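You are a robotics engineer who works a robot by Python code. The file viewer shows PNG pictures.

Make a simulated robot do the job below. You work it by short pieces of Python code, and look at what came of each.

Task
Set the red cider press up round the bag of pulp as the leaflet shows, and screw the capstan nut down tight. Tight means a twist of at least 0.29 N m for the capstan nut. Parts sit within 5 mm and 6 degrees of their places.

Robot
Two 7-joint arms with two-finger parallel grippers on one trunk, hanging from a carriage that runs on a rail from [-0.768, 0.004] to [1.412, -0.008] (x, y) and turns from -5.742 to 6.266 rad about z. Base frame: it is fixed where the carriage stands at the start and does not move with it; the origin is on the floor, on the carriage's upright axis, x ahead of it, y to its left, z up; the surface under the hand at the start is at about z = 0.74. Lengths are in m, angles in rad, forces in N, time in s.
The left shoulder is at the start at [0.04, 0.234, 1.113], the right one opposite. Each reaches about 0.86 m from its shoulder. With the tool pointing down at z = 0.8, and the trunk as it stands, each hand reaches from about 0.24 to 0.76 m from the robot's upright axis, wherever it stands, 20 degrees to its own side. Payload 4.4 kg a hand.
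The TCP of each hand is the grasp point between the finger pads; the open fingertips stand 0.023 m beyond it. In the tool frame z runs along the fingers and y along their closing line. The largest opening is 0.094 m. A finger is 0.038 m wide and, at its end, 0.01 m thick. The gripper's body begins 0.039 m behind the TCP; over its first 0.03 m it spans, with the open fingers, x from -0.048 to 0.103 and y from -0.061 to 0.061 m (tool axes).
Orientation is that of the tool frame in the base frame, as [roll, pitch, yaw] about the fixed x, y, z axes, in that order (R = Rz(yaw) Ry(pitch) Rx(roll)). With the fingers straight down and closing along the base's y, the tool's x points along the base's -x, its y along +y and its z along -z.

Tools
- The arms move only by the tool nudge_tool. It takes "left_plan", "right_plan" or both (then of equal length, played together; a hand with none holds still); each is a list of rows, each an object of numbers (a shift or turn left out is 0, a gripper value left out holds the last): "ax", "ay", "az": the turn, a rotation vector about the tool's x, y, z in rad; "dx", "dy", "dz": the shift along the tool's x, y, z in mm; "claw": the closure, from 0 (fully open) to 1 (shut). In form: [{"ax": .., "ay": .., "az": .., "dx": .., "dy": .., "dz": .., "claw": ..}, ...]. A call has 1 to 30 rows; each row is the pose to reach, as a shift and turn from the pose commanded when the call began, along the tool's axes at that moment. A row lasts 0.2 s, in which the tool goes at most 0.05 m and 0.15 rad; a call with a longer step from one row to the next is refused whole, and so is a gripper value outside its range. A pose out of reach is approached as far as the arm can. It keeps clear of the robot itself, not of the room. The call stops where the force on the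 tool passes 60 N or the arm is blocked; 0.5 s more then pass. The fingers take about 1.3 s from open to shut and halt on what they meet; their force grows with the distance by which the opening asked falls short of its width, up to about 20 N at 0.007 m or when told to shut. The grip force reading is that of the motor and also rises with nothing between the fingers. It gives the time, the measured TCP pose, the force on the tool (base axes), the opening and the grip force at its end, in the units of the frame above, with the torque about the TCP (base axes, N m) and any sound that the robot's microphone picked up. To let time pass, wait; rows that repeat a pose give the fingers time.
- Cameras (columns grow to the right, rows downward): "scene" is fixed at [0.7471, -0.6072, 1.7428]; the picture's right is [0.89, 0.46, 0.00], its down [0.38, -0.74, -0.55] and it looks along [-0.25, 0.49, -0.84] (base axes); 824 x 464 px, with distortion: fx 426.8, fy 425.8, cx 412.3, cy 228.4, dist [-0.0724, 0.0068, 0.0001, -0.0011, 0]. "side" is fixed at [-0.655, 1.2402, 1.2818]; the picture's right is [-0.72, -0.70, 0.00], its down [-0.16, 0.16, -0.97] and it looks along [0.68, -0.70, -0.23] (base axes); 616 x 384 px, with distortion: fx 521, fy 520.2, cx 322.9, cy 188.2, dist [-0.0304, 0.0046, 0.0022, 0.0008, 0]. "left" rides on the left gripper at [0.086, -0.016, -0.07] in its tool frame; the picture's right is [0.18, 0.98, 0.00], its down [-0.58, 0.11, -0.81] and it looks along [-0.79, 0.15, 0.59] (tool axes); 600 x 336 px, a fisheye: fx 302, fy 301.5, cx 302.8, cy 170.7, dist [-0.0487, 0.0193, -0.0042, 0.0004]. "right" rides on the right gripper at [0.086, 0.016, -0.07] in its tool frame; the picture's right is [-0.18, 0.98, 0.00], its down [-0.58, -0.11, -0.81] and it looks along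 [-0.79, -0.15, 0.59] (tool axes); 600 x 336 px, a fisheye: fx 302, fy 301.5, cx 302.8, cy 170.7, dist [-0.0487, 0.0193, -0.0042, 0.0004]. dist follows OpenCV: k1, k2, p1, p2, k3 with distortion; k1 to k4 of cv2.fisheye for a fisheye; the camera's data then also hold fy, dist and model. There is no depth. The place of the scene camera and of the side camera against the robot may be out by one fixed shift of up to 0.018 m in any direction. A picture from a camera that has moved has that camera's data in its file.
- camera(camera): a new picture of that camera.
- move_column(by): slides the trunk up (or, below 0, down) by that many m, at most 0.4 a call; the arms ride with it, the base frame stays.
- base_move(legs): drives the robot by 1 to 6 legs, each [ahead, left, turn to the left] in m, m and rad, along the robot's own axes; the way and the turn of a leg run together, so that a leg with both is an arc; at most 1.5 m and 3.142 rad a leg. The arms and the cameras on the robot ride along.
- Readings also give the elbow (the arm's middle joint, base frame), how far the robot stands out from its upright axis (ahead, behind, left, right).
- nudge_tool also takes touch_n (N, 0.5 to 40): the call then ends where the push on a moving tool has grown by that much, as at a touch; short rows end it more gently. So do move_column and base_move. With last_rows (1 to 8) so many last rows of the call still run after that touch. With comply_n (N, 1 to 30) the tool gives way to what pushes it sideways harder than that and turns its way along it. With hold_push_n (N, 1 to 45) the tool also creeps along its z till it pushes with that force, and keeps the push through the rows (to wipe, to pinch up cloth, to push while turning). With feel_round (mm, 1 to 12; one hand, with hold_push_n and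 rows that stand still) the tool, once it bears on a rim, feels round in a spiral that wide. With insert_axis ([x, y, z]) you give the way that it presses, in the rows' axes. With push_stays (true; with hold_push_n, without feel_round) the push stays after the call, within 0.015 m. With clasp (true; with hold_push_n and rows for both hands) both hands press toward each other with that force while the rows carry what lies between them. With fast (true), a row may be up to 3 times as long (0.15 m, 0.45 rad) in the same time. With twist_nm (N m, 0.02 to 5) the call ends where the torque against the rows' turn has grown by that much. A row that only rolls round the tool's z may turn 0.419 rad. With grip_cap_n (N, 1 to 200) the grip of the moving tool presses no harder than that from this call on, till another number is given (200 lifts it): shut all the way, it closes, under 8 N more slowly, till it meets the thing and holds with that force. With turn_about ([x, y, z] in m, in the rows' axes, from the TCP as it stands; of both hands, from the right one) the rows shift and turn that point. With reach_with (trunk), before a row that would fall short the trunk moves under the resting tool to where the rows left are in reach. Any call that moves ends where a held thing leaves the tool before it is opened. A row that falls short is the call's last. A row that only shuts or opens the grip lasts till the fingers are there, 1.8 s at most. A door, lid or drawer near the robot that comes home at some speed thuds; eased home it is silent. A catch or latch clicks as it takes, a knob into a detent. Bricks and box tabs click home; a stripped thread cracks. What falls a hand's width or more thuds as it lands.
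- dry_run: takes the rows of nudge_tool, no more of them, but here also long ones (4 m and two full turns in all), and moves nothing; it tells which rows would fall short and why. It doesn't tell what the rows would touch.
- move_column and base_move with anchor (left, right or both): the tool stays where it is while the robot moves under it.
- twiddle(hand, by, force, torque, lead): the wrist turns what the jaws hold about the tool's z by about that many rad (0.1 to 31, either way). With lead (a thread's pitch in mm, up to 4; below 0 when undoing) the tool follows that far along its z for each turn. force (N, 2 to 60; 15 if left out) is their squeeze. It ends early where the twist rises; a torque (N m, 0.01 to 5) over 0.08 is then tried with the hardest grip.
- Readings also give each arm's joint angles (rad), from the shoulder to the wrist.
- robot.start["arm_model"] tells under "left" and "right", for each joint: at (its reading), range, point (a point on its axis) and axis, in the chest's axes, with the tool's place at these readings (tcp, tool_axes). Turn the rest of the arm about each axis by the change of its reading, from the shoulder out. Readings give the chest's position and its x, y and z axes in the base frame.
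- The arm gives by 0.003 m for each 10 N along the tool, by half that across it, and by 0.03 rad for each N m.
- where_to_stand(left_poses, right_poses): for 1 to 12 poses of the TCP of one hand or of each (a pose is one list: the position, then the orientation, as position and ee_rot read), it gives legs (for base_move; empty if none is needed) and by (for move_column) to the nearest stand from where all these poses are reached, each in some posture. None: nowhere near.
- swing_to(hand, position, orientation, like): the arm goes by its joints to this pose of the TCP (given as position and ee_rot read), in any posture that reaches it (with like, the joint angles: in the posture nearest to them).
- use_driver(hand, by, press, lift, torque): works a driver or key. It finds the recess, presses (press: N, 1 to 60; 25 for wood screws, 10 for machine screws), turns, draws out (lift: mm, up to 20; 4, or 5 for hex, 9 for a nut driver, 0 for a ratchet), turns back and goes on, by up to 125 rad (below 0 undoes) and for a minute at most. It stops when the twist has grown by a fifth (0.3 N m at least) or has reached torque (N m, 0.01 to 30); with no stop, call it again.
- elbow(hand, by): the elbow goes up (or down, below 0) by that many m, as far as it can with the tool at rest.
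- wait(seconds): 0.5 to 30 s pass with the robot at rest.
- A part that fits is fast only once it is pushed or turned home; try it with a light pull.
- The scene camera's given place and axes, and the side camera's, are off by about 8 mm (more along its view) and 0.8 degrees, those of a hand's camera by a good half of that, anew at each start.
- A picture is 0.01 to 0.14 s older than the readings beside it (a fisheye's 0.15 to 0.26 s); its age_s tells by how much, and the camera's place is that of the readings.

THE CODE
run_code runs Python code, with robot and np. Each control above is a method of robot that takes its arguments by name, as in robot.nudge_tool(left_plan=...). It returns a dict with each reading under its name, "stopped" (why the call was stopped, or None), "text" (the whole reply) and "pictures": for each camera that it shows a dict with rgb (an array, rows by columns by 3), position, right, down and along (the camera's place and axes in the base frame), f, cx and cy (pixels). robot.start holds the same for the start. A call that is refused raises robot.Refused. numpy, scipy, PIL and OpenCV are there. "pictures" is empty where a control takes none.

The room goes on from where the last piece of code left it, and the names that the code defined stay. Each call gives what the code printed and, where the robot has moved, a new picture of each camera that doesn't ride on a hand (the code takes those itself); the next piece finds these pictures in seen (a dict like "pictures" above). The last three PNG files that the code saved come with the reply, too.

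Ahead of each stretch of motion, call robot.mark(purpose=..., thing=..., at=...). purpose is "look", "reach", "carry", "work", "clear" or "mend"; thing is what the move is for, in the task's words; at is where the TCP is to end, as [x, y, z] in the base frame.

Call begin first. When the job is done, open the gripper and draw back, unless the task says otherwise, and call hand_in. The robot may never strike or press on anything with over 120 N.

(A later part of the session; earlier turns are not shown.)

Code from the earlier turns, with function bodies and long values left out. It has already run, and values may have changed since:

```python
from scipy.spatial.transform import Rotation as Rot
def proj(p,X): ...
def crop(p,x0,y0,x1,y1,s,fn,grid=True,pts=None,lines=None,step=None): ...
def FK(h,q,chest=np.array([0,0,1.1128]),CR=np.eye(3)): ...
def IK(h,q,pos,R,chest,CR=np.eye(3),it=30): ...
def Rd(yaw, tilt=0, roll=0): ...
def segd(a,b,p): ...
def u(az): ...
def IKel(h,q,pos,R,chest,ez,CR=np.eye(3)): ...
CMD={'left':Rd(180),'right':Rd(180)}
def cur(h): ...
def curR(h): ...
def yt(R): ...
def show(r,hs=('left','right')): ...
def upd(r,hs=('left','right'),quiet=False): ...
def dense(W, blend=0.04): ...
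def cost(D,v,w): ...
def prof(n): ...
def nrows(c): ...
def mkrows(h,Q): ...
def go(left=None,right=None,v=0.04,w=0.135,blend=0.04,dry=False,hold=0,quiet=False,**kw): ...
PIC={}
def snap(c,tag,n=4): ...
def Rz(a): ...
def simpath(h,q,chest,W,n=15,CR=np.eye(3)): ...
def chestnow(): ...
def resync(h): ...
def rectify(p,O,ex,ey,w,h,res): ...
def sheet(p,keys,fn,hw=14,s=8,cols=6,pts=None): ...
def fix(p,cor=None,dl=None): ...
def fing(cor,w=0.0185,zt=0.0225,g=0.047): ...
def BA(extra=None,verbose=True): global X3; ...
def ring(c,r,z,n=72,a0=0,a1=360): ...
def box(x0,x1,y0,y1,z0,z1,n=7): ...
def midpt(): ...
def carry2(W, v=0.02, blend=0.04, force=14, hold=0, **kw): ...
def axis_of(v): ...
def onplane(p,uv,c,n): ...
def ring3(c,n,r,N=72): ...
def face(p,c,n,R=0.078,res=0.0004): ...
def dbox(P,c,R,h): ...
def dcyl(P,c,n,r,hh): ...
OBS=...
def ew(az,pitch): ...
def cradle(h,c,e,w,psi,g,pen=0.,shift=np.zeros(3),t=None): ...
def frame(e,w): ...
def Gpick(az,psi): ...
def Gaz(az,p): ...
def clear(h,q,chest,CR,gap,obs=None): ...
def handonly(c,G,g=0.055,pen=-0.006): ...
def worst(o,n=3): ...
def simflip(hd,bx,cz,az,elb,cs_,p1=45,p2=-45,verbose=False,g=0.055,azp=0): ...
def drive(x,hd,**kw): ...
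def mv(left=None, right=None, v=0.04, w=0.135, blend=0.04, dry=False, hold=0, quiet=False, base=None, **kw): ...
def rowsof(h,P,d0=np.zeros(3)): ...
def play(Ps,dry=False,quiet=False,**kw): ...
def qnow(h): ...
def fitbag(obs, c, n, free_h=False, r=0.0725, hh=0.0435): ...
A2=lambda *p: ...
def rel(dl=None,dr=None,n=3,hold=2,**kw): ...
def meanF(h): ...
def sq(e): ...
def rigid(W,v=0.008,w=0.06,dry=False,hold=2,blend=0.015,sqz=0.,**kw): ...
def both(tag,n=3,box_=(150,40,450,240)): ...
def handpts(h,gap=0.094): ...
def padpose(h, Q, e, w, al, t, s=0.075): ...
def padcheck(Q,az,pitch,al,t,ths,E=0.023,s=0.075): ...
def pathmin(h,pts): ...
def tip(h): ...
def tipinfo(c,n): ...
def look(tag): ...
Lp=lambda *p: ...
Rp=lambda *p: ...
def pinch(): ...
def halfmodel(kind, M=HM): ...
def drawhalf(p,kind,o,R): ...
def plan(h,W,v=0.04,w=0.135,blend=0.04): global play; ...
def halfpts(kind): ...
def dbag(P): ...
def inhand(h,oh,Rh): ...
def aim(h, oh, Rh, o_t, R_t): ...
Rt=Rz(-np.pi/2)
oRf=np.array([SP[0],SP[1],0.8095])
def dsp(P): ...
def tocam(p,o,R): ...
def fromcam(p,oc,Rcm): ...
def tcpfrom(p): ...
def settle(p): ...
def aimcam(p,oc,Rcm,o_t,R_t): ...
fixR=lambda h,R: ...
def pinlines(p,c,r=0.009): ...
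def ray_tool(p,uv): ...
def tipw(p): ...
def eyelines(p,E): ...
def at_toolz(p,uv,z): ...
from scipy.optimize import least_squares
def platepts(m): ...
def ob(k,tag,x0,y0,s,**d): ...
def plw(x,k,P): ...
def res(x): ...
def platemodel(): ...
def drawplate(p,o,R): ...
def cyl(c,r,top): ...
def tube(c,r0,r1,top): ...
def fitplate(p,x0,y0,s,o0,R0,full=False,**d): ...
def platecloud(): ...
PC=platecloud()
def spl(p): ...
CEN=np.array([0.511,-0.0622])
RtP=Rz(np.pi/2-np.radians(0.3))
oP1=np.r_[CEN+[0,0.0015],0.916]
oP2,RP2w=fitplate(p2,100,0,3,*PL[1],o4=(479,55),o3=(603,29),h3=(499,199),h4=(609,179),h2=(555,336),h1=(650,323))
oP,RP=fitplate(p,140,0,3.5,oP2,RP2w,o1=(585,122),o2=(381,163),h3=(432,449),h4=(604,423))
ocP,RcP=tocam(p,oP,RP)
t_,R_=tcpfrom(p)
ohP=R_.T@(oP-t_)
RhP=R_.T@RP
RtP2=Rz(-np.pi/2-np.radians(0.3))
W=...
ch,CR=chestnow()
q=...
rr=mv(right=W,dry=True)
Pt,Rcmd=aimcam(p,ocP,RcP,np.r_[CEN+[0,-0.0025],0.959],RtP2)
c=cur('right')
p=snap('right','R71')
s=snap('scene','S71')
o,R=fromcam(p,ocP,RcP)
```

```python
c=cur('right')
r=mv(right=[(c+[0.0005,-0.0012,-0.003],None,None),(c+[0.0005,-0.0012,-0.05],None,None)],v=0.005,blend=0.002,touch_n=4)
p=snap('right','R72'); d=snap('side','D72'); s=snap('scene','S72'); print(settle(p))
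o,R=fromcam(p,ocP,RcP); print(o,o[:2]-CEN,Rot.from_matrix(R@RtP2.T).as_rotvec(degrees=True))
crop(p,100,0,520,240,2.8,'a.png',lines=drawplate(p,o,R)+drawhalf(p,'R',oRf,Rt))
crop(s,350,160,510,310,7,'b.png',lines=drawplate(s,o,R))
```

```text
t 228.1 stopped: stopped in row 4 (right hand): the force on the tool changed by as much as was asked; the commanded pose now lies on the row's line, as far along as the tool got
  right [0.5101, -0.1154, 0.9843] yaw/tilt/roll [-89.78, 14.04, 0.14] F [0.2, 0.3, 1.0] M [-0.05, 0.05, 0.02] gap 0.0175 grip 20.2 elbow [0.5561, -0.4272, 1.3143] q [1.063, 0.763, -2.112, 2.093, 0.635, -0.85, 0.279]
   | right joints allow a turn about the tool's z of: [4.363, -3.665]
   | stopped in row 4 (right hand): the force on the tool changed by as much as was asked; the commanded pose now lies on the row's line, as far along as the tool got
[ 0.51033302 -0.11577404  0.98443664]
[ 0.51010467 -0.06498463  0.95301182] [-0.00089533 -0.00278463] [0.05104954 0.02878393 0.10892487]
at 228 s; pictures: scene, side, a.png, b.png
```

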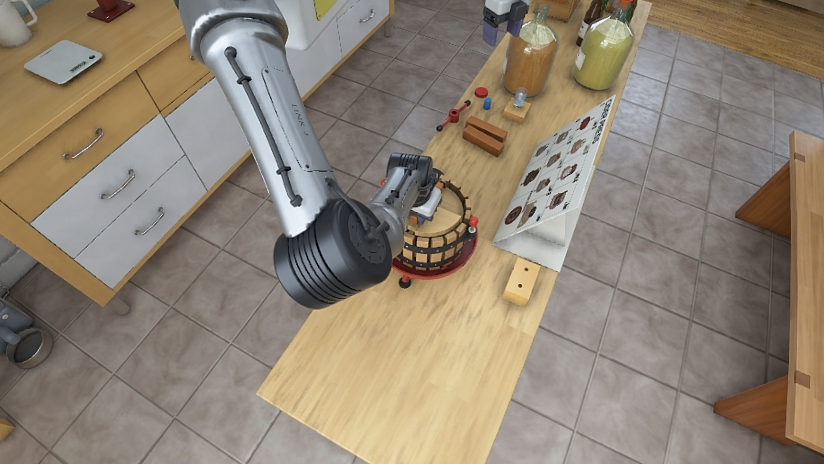

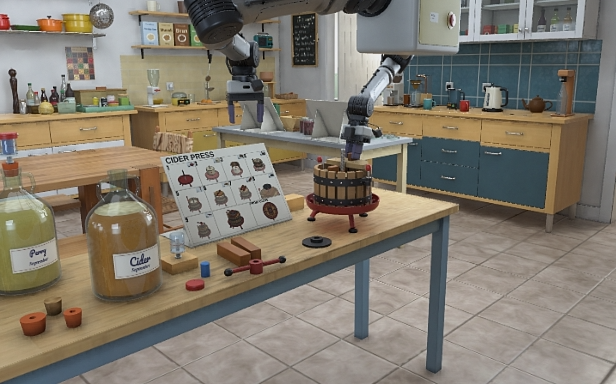

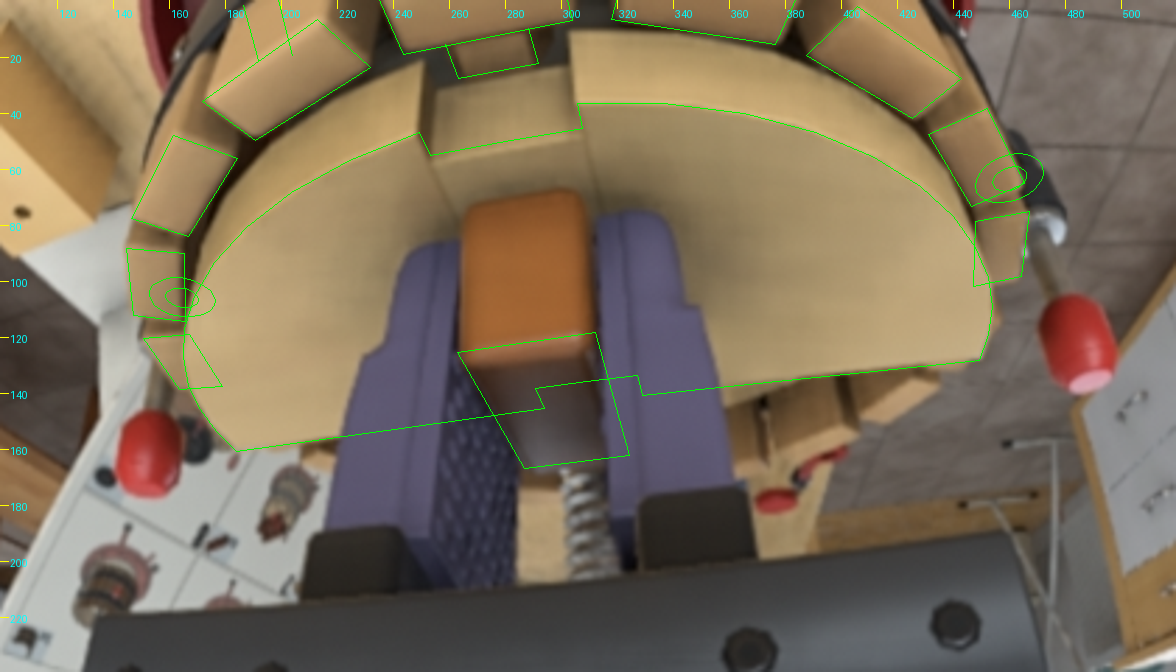

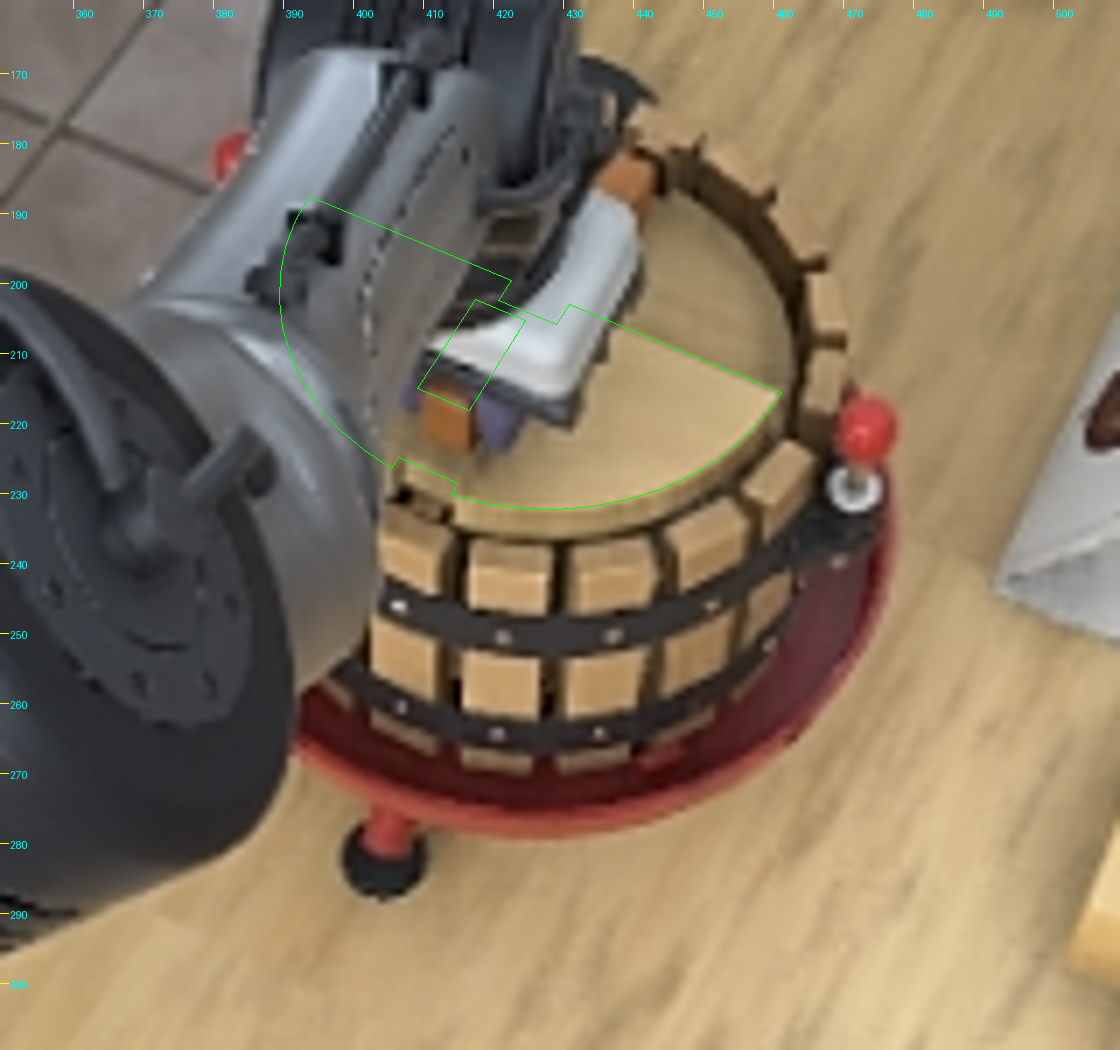

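```python
c=cur('right')
r=mv(right=[(c+[0.0006,0.0019,0.0012],None,None),(c+[0.0006,0.0019,-0.043],None,None)],v=0.004,blend=0.0008,touch_n=4)
p=snap('right','R73'); d=snap('side','D73'); s=snap('scene','S73'); print(settle(p))
o,R=fromcam(p,ocP,RcP); print(o,o[:2]-CEN,Rot.from_matrix(R@RtP2.T).as_rotvec(degrees=True))
crop(p,100,0,520,240,2.8,'a.png',lines=drawplate(p,o,R)+drawhalf(p,'R',oRf,Rt))
crop(s,350,160,510,310,7,'b.png',lines=drawplate(s,o,R))
```

```text
t 231.2 stopped: stopped in row 13 (right hand): the force on the tool changed by as much as was asked; the commanded pose now lies on the row's line, as far along as the tool got
  right [0.5089, -0.1131, 0.9493] yaw/tilt/roll [-89.78, 14.15, 0.14] F [0.3, -0.1, 0.5] M [0.03, 0.05, -0.02] gap 0.0175 grip 20.1 elbow [0.5513, -0.4155, 1.2948] q [0.993, 0.726, -2.103, 1.993, 0.597, -0.799, 0.274]
   | right joints allow a turn about the tool's z of: [4.363, -3.84]
   | stopped in row 13 (right hand): the force on the tool changed by as much as was asked; the commanded pose now lies on the row's line, as far along as the tool got
[ 0.50931166 -0.11348146  0.94937125]
[ 0.50939579 -0.06261586  0.91801531] [-0.00160421 -0.00041586] [ 0.20145207  0.00840736 -0.02837064]
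at 231 s; pictures: scene, side, a.png, b.png
```

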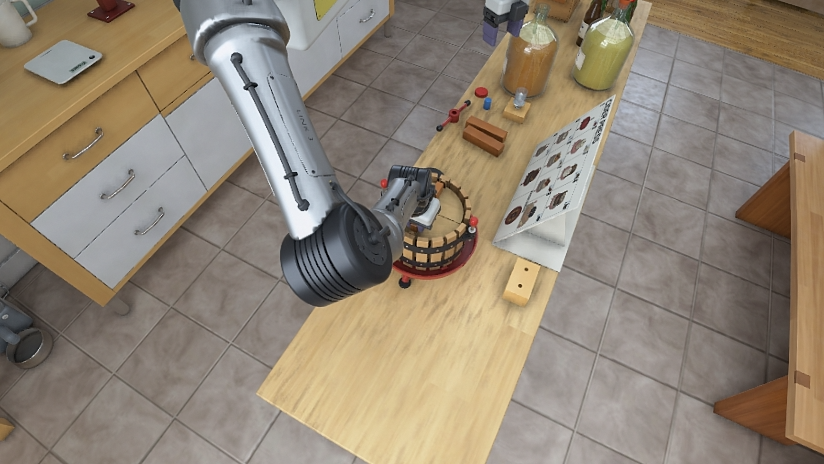

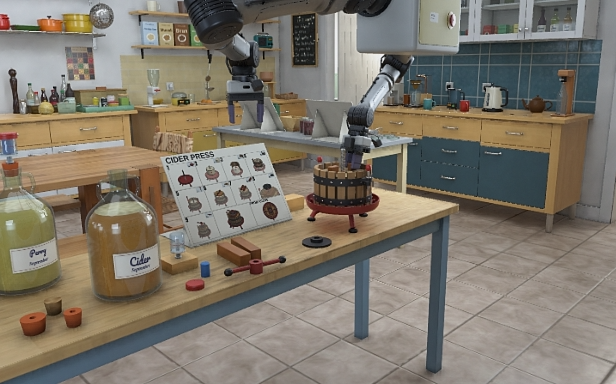

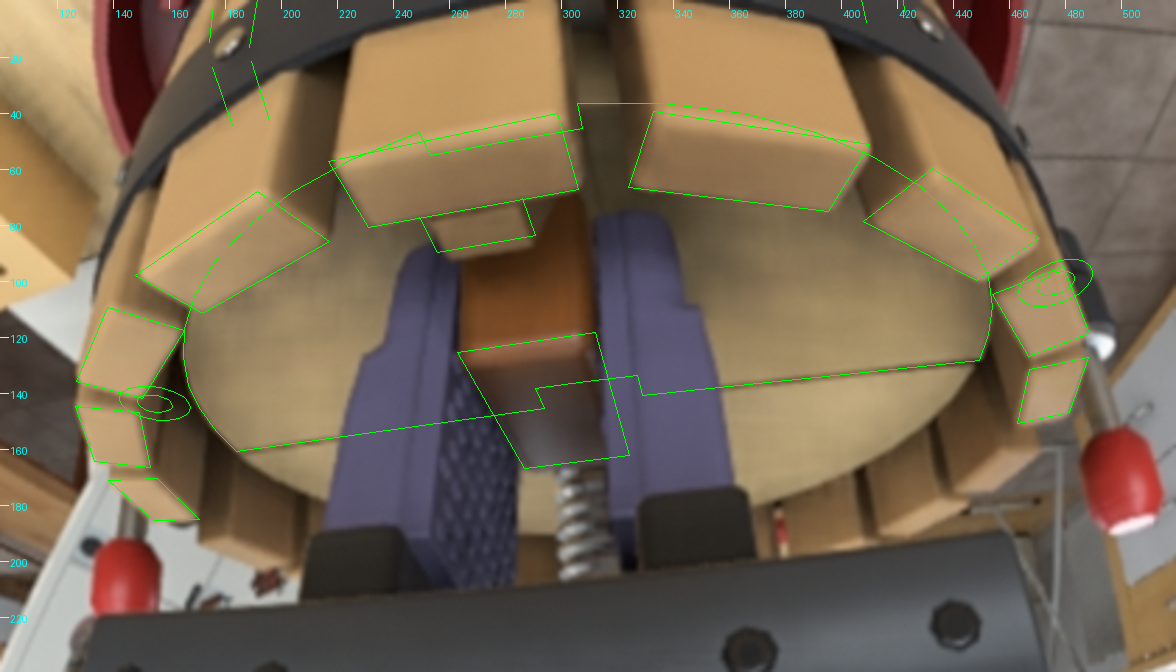

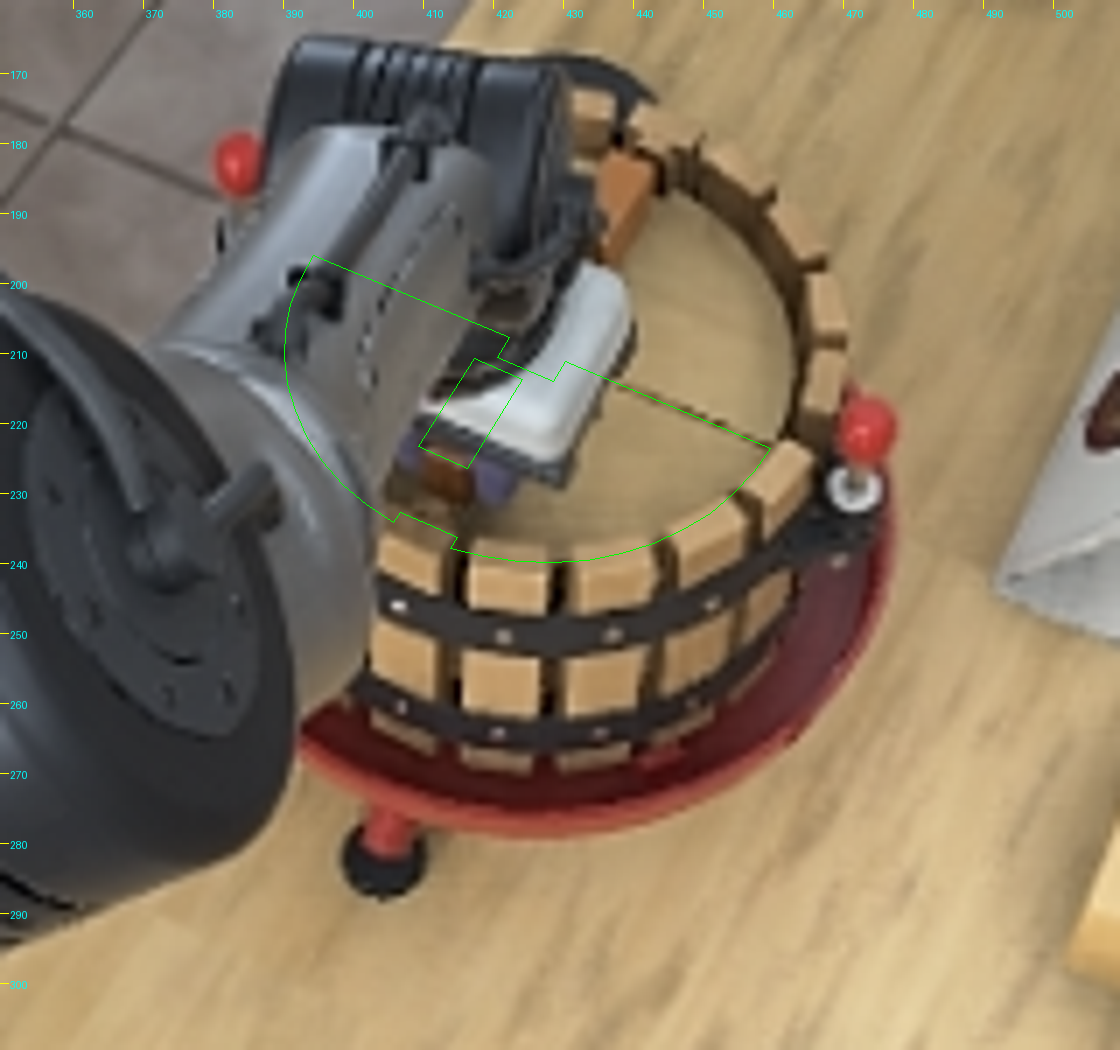

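```python
l=snap('left','L73')
crop(PIC['S67'],430,85,530,165,11,'a.png')
crop(PIC['D73'],200,225,300,285,11,'b.png')
crop(l,0,0,600,336,2,'c.png')
print(list(PIC))
```

```text
['L1', 'R1', 'R2', 'L3', 'R3', 'L4', 'R4', 'L5', 'R5', 'L6', 'R6', 'L7', 'R7', 'L8', 'R8', 'D8', 'S8', 'L9', 'R9', 'S9', 'L10', 'R10', 'L11', 'R11', 'L12', 'R12', 'L13', 'R13', 'S13', 'D13', 'L14', 'R14', 'L15', 'R15', 'S15', 'D15', 'L16', 'R16', 'S16', 'D16', 'L17', 'R17', 'S17', 'D17', 'L18', 'R18', 'S18', 'D18', 'L19', 'R19', 'S19', 'D19', 'L20', 'R20', 'S20', 'D20', 'L21', 'R21', 'S21', 'D21', 'L22', 'R22', 'L23', 'R23', 'S23', 'D23', 'L24', 'R24', 'D24', 'D25', 'R26', 'L26', 'S26', 'D26', 'R27', 'S27', 'R28', 'R29', 'R30', 'S30', 'R31', 'S31', 'D31', 'L31', 'R32', 'S32', 'D32', 'R33', 'S33', 'D33', 'R34', 'R35', 'R36', 'S36', 'D36', 'R37', 'R38', 'R39', 'S39', 'D39', 'L39', 'R40', 'D40', 'L40', 'R41', 'D41', 'L41', 'R42', 'D42', 'L42', 'R43', 'R44', 'S44', 'D44', 'L44', 'R45', 'R46', 'R47', 'D47', 'S47', 'R48', 'D48', 'L48', 'S48', 'R49', 'L49', 'R50', 'L50', 'R51', 'S51', 'R52', 'R53', 'R54', 'S54', 'R55', 'D55', 'S55', 'R56', 'R57', 'D57', 'R58', 'R59', 'S59', 'R60', 'R61', 'R62', 'S62', 'R63', 'S63', 'D63', 'R64', 'D64', 'S64', 'R65', 'D65', 'S65', 'R66', 'R67', 'S67', 'R68', 'R69', 'R70', 'S70', 'D70', 'R71', 'D71', 'S71', 'R72', 'D72', 'S72', 'R73', 'D73', 'S73', 'L73']
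at 231 s; pictures: a.png, b.png, c.png
```

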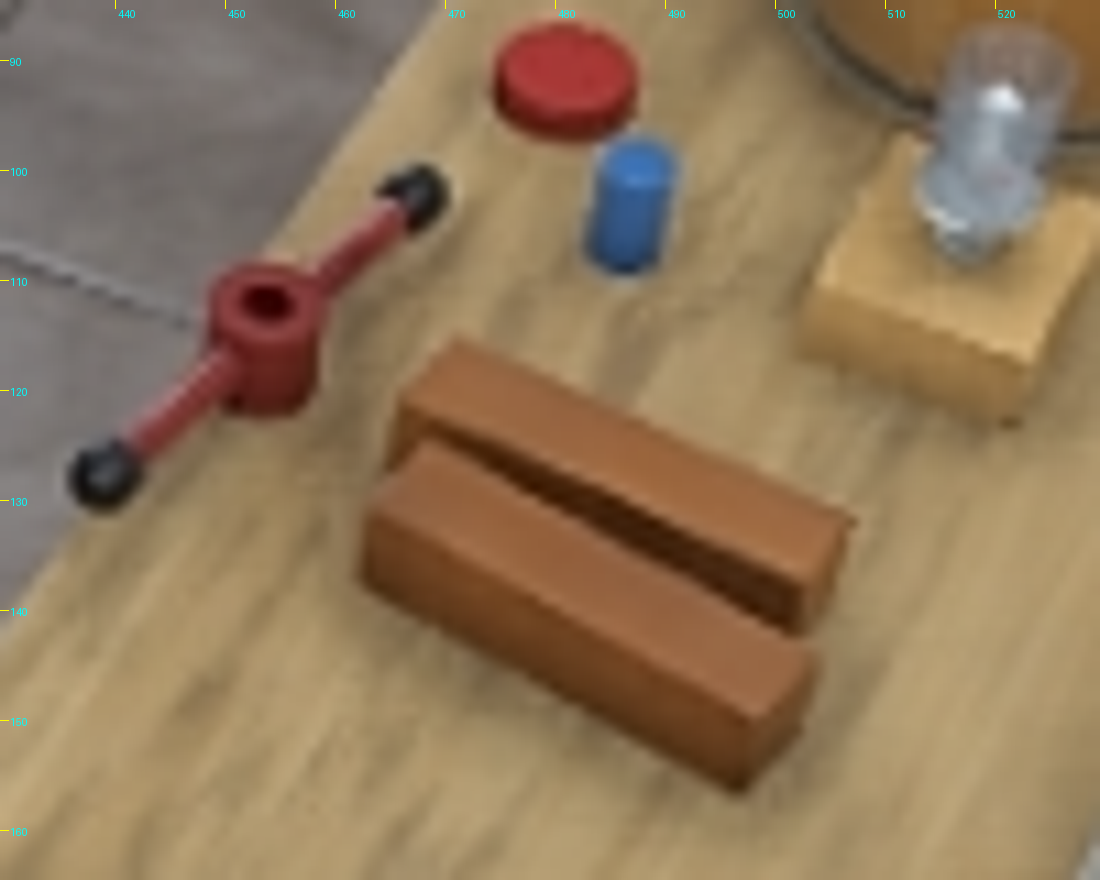

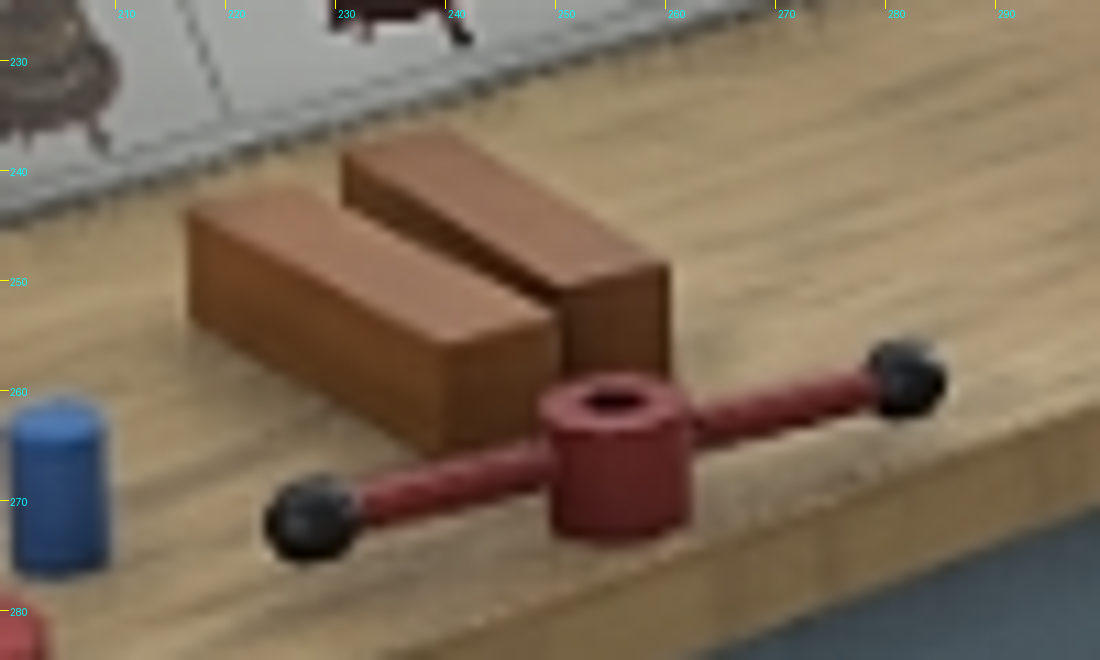

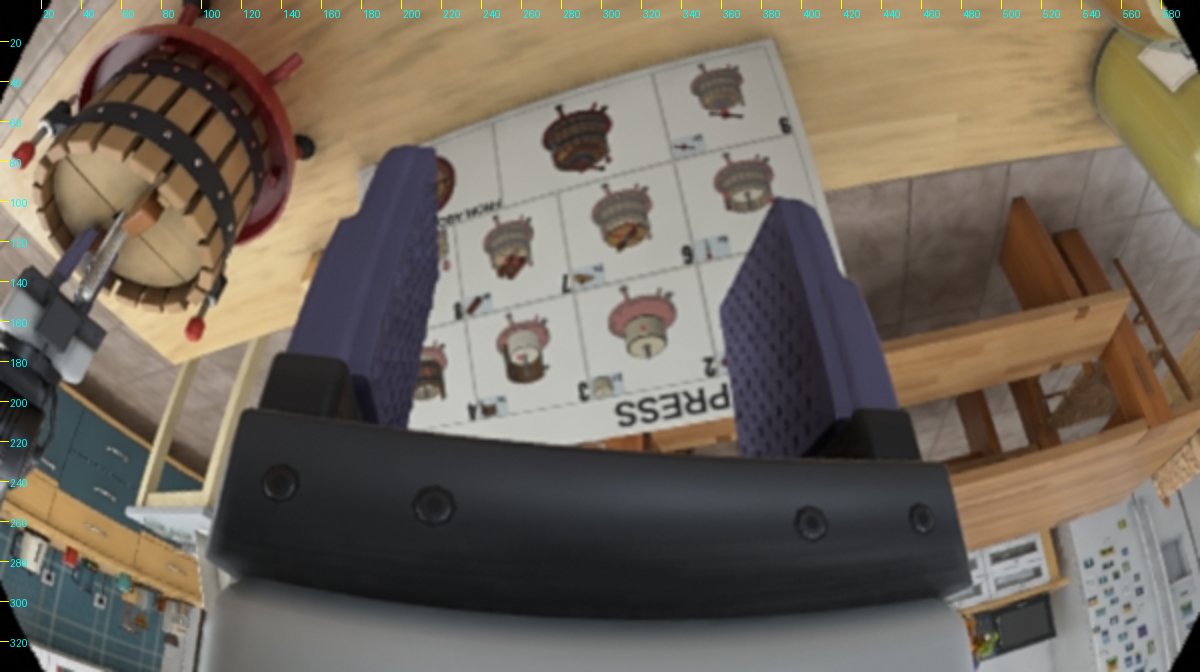

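```python
OBk=[]
def obk(k,tag,x0,y0,s,L):
    for sg,xy in L: OBk.append((k,fix(PIC[tag]),np.array(sg,float),np.array([x0+xy[0]/s-.5,y0+xy[1]/s-.5])))
# signs: (along, across, 0 top / -1 bottom)
obk(0,'S67',430,85,11,[((-1,-1,0),(366,512)),((-1,1,0),(426,441)),((1,1,0),(818,646)),((1,-1,0),(757,718)),((1,-1,-1),(739,795)),((-1,-1,-1),(358,579))])
obk(1,'S67',430,85,11,[((-1,-1,0),(398,402)),((-1,1,0),(456,338)),((1,1,0),(858,520)),((1,-1,0),(806,588))])
obk(0,'D73',200,225,11,[((-1,-1,0),(669,263)),((-1,1,0),(561,290)),((1,1,0),(340,154)),((1,-1,0),(446,130))])
obk(1,'D73',200,225,11,[((-1,-1,0),(557,316)),((-1,1,0),(443,344)),((1,1,0),(186,210)),((1,-1,0),(298,187)),((1,1,-1),(190,322))])
def bres(x): return np.concatenate([proj(f,np.r_[x[4+3*k:6+3*k],x[3]]+Rz(x[6+3*k])@(sg*[x[0]/2,x[1]/2,x[2]]))[0]-uv for k,f,sg,uv in OBk])
xb=least_squares(bres,[0.134,0.033,0.032,0.77,0.505,0.365,-0.15,0.493,0.424,-0.1],loss='soft_l1').x; print(xb.round(4),np.degrees(xb[[6,9]]),np.abs(bres(xb)).max())
BD=xb[:3].copy(); BL=[(np.r_[xb[4+3*k:6+3*k],xb[3]],Rz(xb[6+3*k])) for k in (0,1)]
def blockmodel():
    a,b,h=BD[0]/2,BD[1]/2,BD[2]; T=np.array([[-a,-b,0],[a,-b,0],[a,b,0],[-a,b,0],[-a,-b,0]])
    return [np.concatenate([np.linspace(u_,v_,6) for u_,v_ in zip(T[:-1],T[1:])])-[0,0,z] for z in (0,h)]
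def drawblock(p,o,R): return [proj(fix(p),o+l@R.T) for l in blockmodel()]
for e_ in (-0.057,-0.019,0.019,0.057):
    P=BL[0][0]+BL[0][1]@[e_,BD[1]/2,0]; print(e_,(BL[1][1].T@(P-BL[1][0]))[1]+BD[1]/2)
crop(PIC['R55'],520,0,600,90,10,'a.png',lines=drawblock(PIC['R55'],*BL[0])+drawblock(PIC['R55'],*BL[1]))
```

```text
[ 0.1336  0.033   0.0313  0.7694  0.5014  0.3742 -0.197   0.4929  0.4243
 -0.1166] [-11.28901518  -6.67891804] 0.6483666243830157
-0.057 -0.011229324796974471
-0.019 -0.014283558981611957
0.019 -0.01733779316624944
0.057 -0.02039202735088688
at 231 s; pictures: a.png
```

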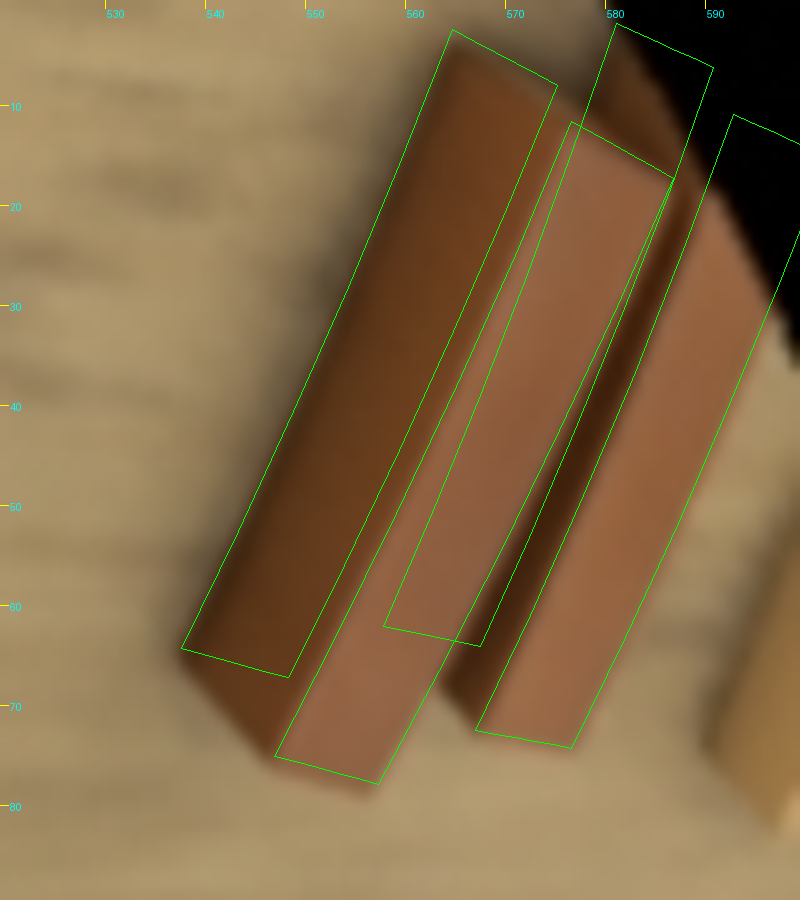

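```python
robot.mark(purpose="clear",thing="second half plate",at=[0.49,-0.33,1.0])
r=mv(right=[(cur('right'),None,0.66)],hold=2,quiet=True); print(r['right_finger_gap'])
l=snap('left','L74'); settle(l); CMD['left']=CMD['left']
YC=0.039
ab1=np.degrees(xb[6]); gB1=BL[0][0]+BL[0][1]@[YC,0,0.015]; print(gB1,ab1)
c=cur('right')
WR=[(c+[0,-0.003,0.05],None,None),(np.array([0.50,-0.22,1.01]),None,0.5),(np.array([0.49,-0.33,1.0]),Rd(-97,27),0.0)]
WL=[(gB1+[0,0,0.12],fixR('left',Rd(ab1+180)),0.575),(gB1+[0,0,0.035],None,0.575)]
rr=mv(left=WL,right=WR,dry=True)
if rr['text'].startswith('every row'):
    robot.mark(purpose="reach",thing="first block",at=[float(x) for x in gB1])
    r=mv(left=WL,right=WR,v=0.035,blend=0.02,hold=3)
    l=snap('left','L75'); p=snap('right','R75'); s=snap('scene','S75'); print(settle(l)); settle(p)
    crop(l,100,0,500,220,3,'a.png',lines=drawblock(l,*BL[0])[:1]+drawblock(l,*BL[1])[:1])
    oP2f=np.r_[CEN+[0,-0.0015],0.9165]
    crop(s,350,160,510,310,7,'b.png',lines=drawplate(s,oP1,RtP)+drawplate(s,oP2f,RtP2))
    crop(p,0,0,600,336,2,'c.png')
```

```text
0.0319
[0.53960253 0.36655215 0.78439325] -11.289015178151928
11 rows: every row is in reach
t 235.5 stopped: None
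  left [0.5419, 0.3656, 0.8202] yaw/tilt/roll [168.62, -0.23, 0.03] F [0.2, -0.2, 0.3] M [0.0, 0.02, 0.02] gap 0.04 grip 0.1 elbow [0.3468, 0.4799, 1.2209] q [0.588, 0.712, -1.517, 1.257, 0.925, -0.824, 0.44]
  right [0.4895, -0.3319, 0.9976] yaw/tilt/roll [-97.86, 27.22, 0.34] F [0.7, 0.6, -0.5] M [-0.03, 0.0, -0.01] gap 0.0938 grip 0.0 elbow [0.405, -0.5775, 1.4079] q [1.058, 1.389, -2.213, 2.032, 1.079, -0.234, -0.525]
   | left_mean force: [-0.3, -0.1, -0.31]
   | right_mean force: [-0.16, -0.11, 0.33]
   | left joints allow a turn about the tool's z of: [3.84, -3.84]
   | right joints allow a turn about the tool's z of: [3.665, -2.793]
[0.54218586 0.36601069 0.81967734]
at 236 s; pictures: scene, side, a.png, b.png, c.png
```

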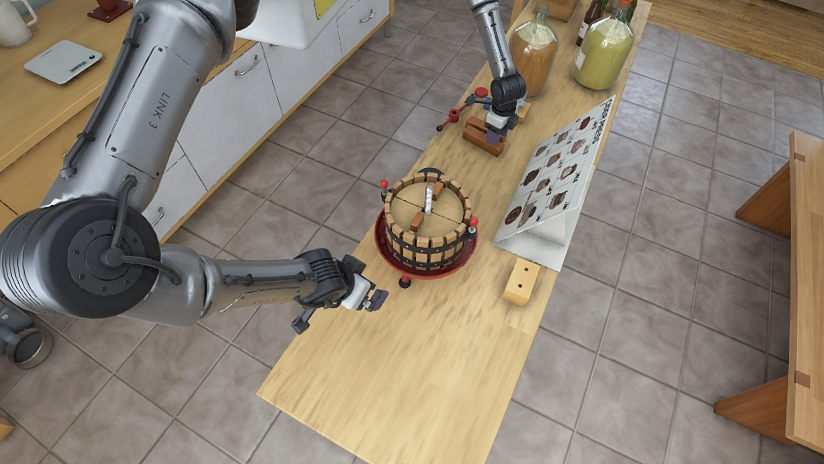

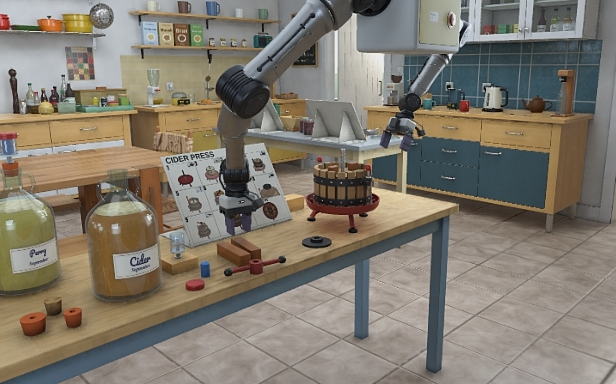

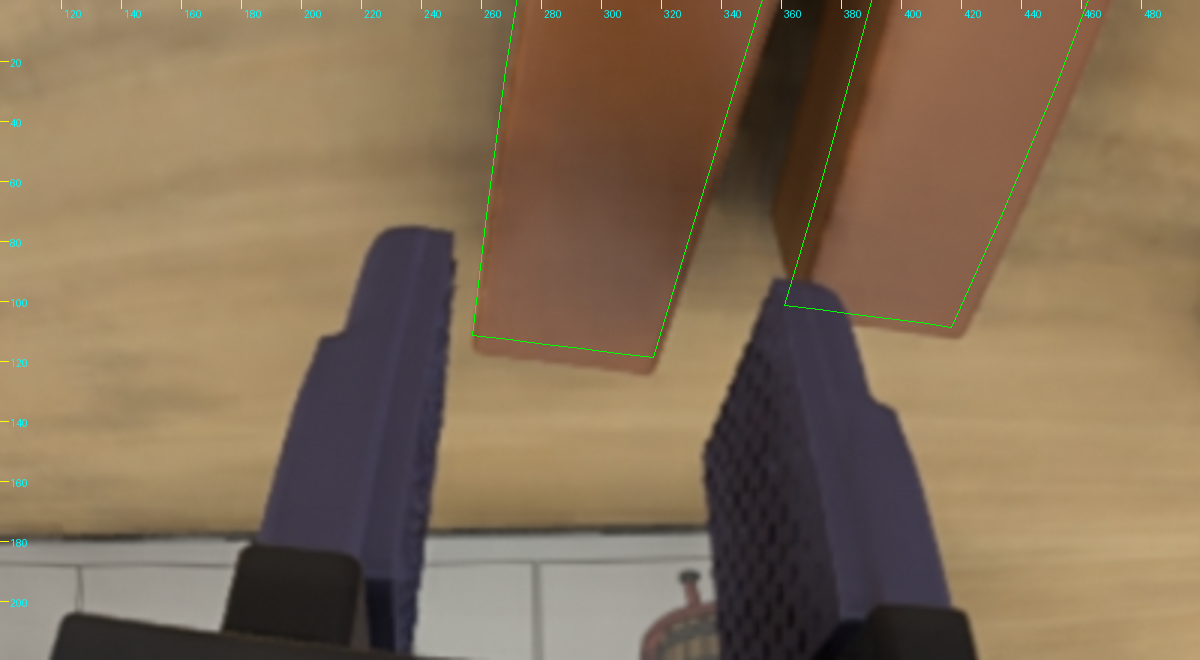

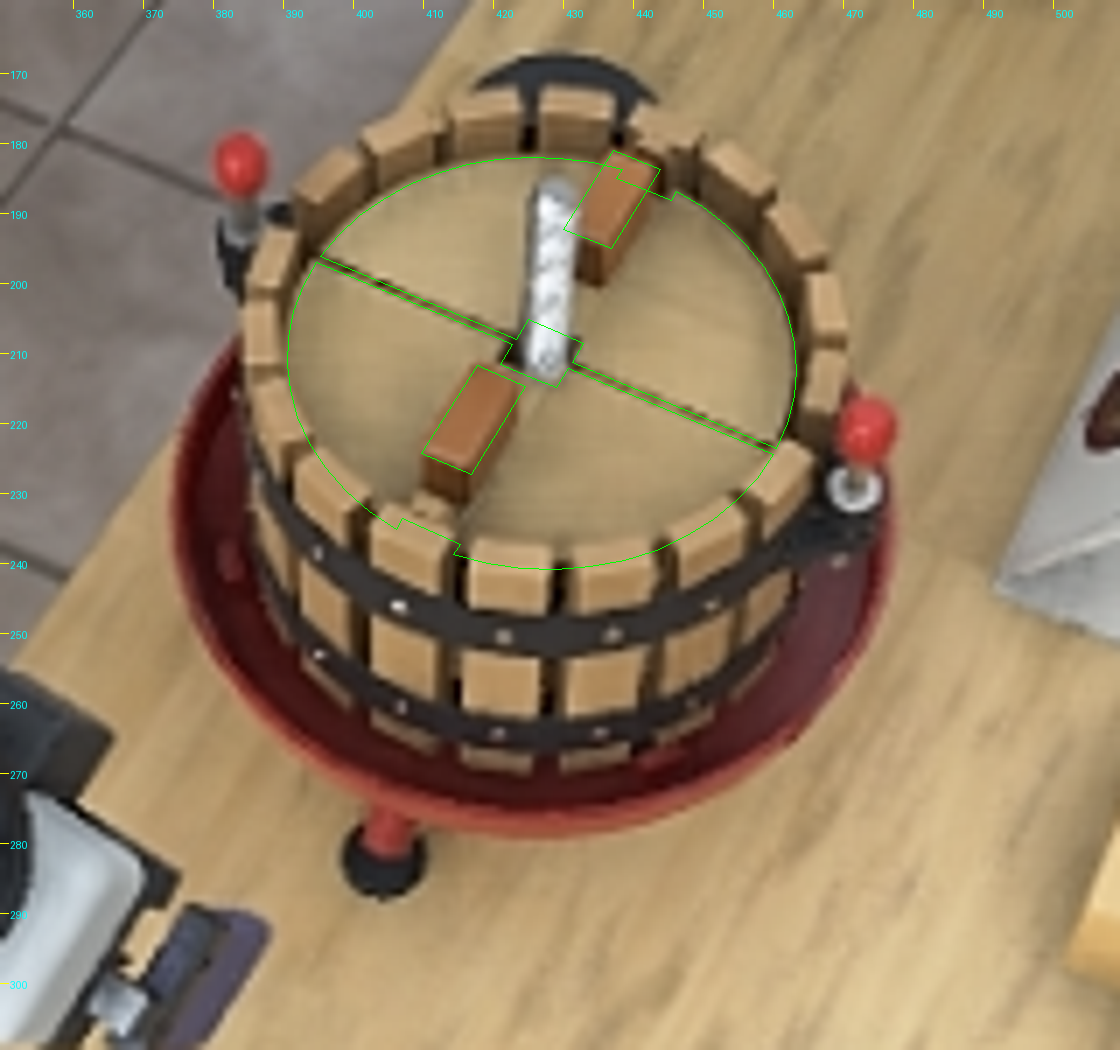

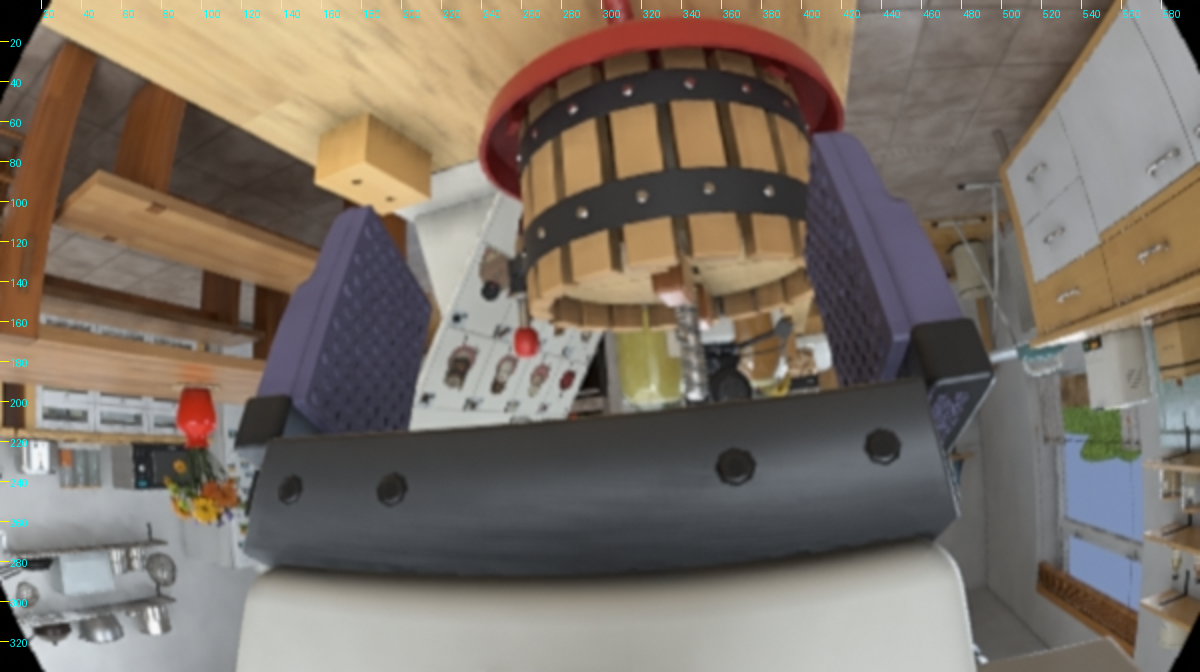

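```python
g=gB1+BL[0][1]@[0.002,0.0007,0.0015]
r=mv(left=[(g+[0,0,0.016],None,None),(g,None,None)],v=0.008,blend=0.008,hold=3,touch_n=3)
l2=snap('left','L76'); d=snap('side','D76'); print(settle(l2),g)
crop(l2,180,20,440,220,4.5,'a.png',lines=drawblock(l2,*BL[0])[:1]+drawblock(l2,*BL[1])[:1])
crop(l,230,80,450,140,5.4,'b.png')
crop(d,205,205,285,275,12,'c.png')
```

```text
t 237.8 stopped: None
  left [0.5417, 0.366, 0.788] yaw/tilt/roll [168.62, -0.23, 0.03] F [0.1, 0.1, 0.6] M [-0.01, 0.02, 0.02] gap 0.04 grip 0.1 elbow [0.3533, 0.4549, 1.2009] q [0.557, 0.634, -1.511, 1.098, 0.956, -0.756, 0.365]
   | left_mean force: [-0.1, -0.23, 0.27]
   | right_mean force: [0.28, -0.15, 0.06]
   | left joints allow a turn about the tool's z of: [3.665, -3.84]
[0.54152389 0.36610569 0.78616338] [0.54170086 0.36684709 0.78589325]
at 238 s; pictures: scene, side, a.png, b.png, c.png
```

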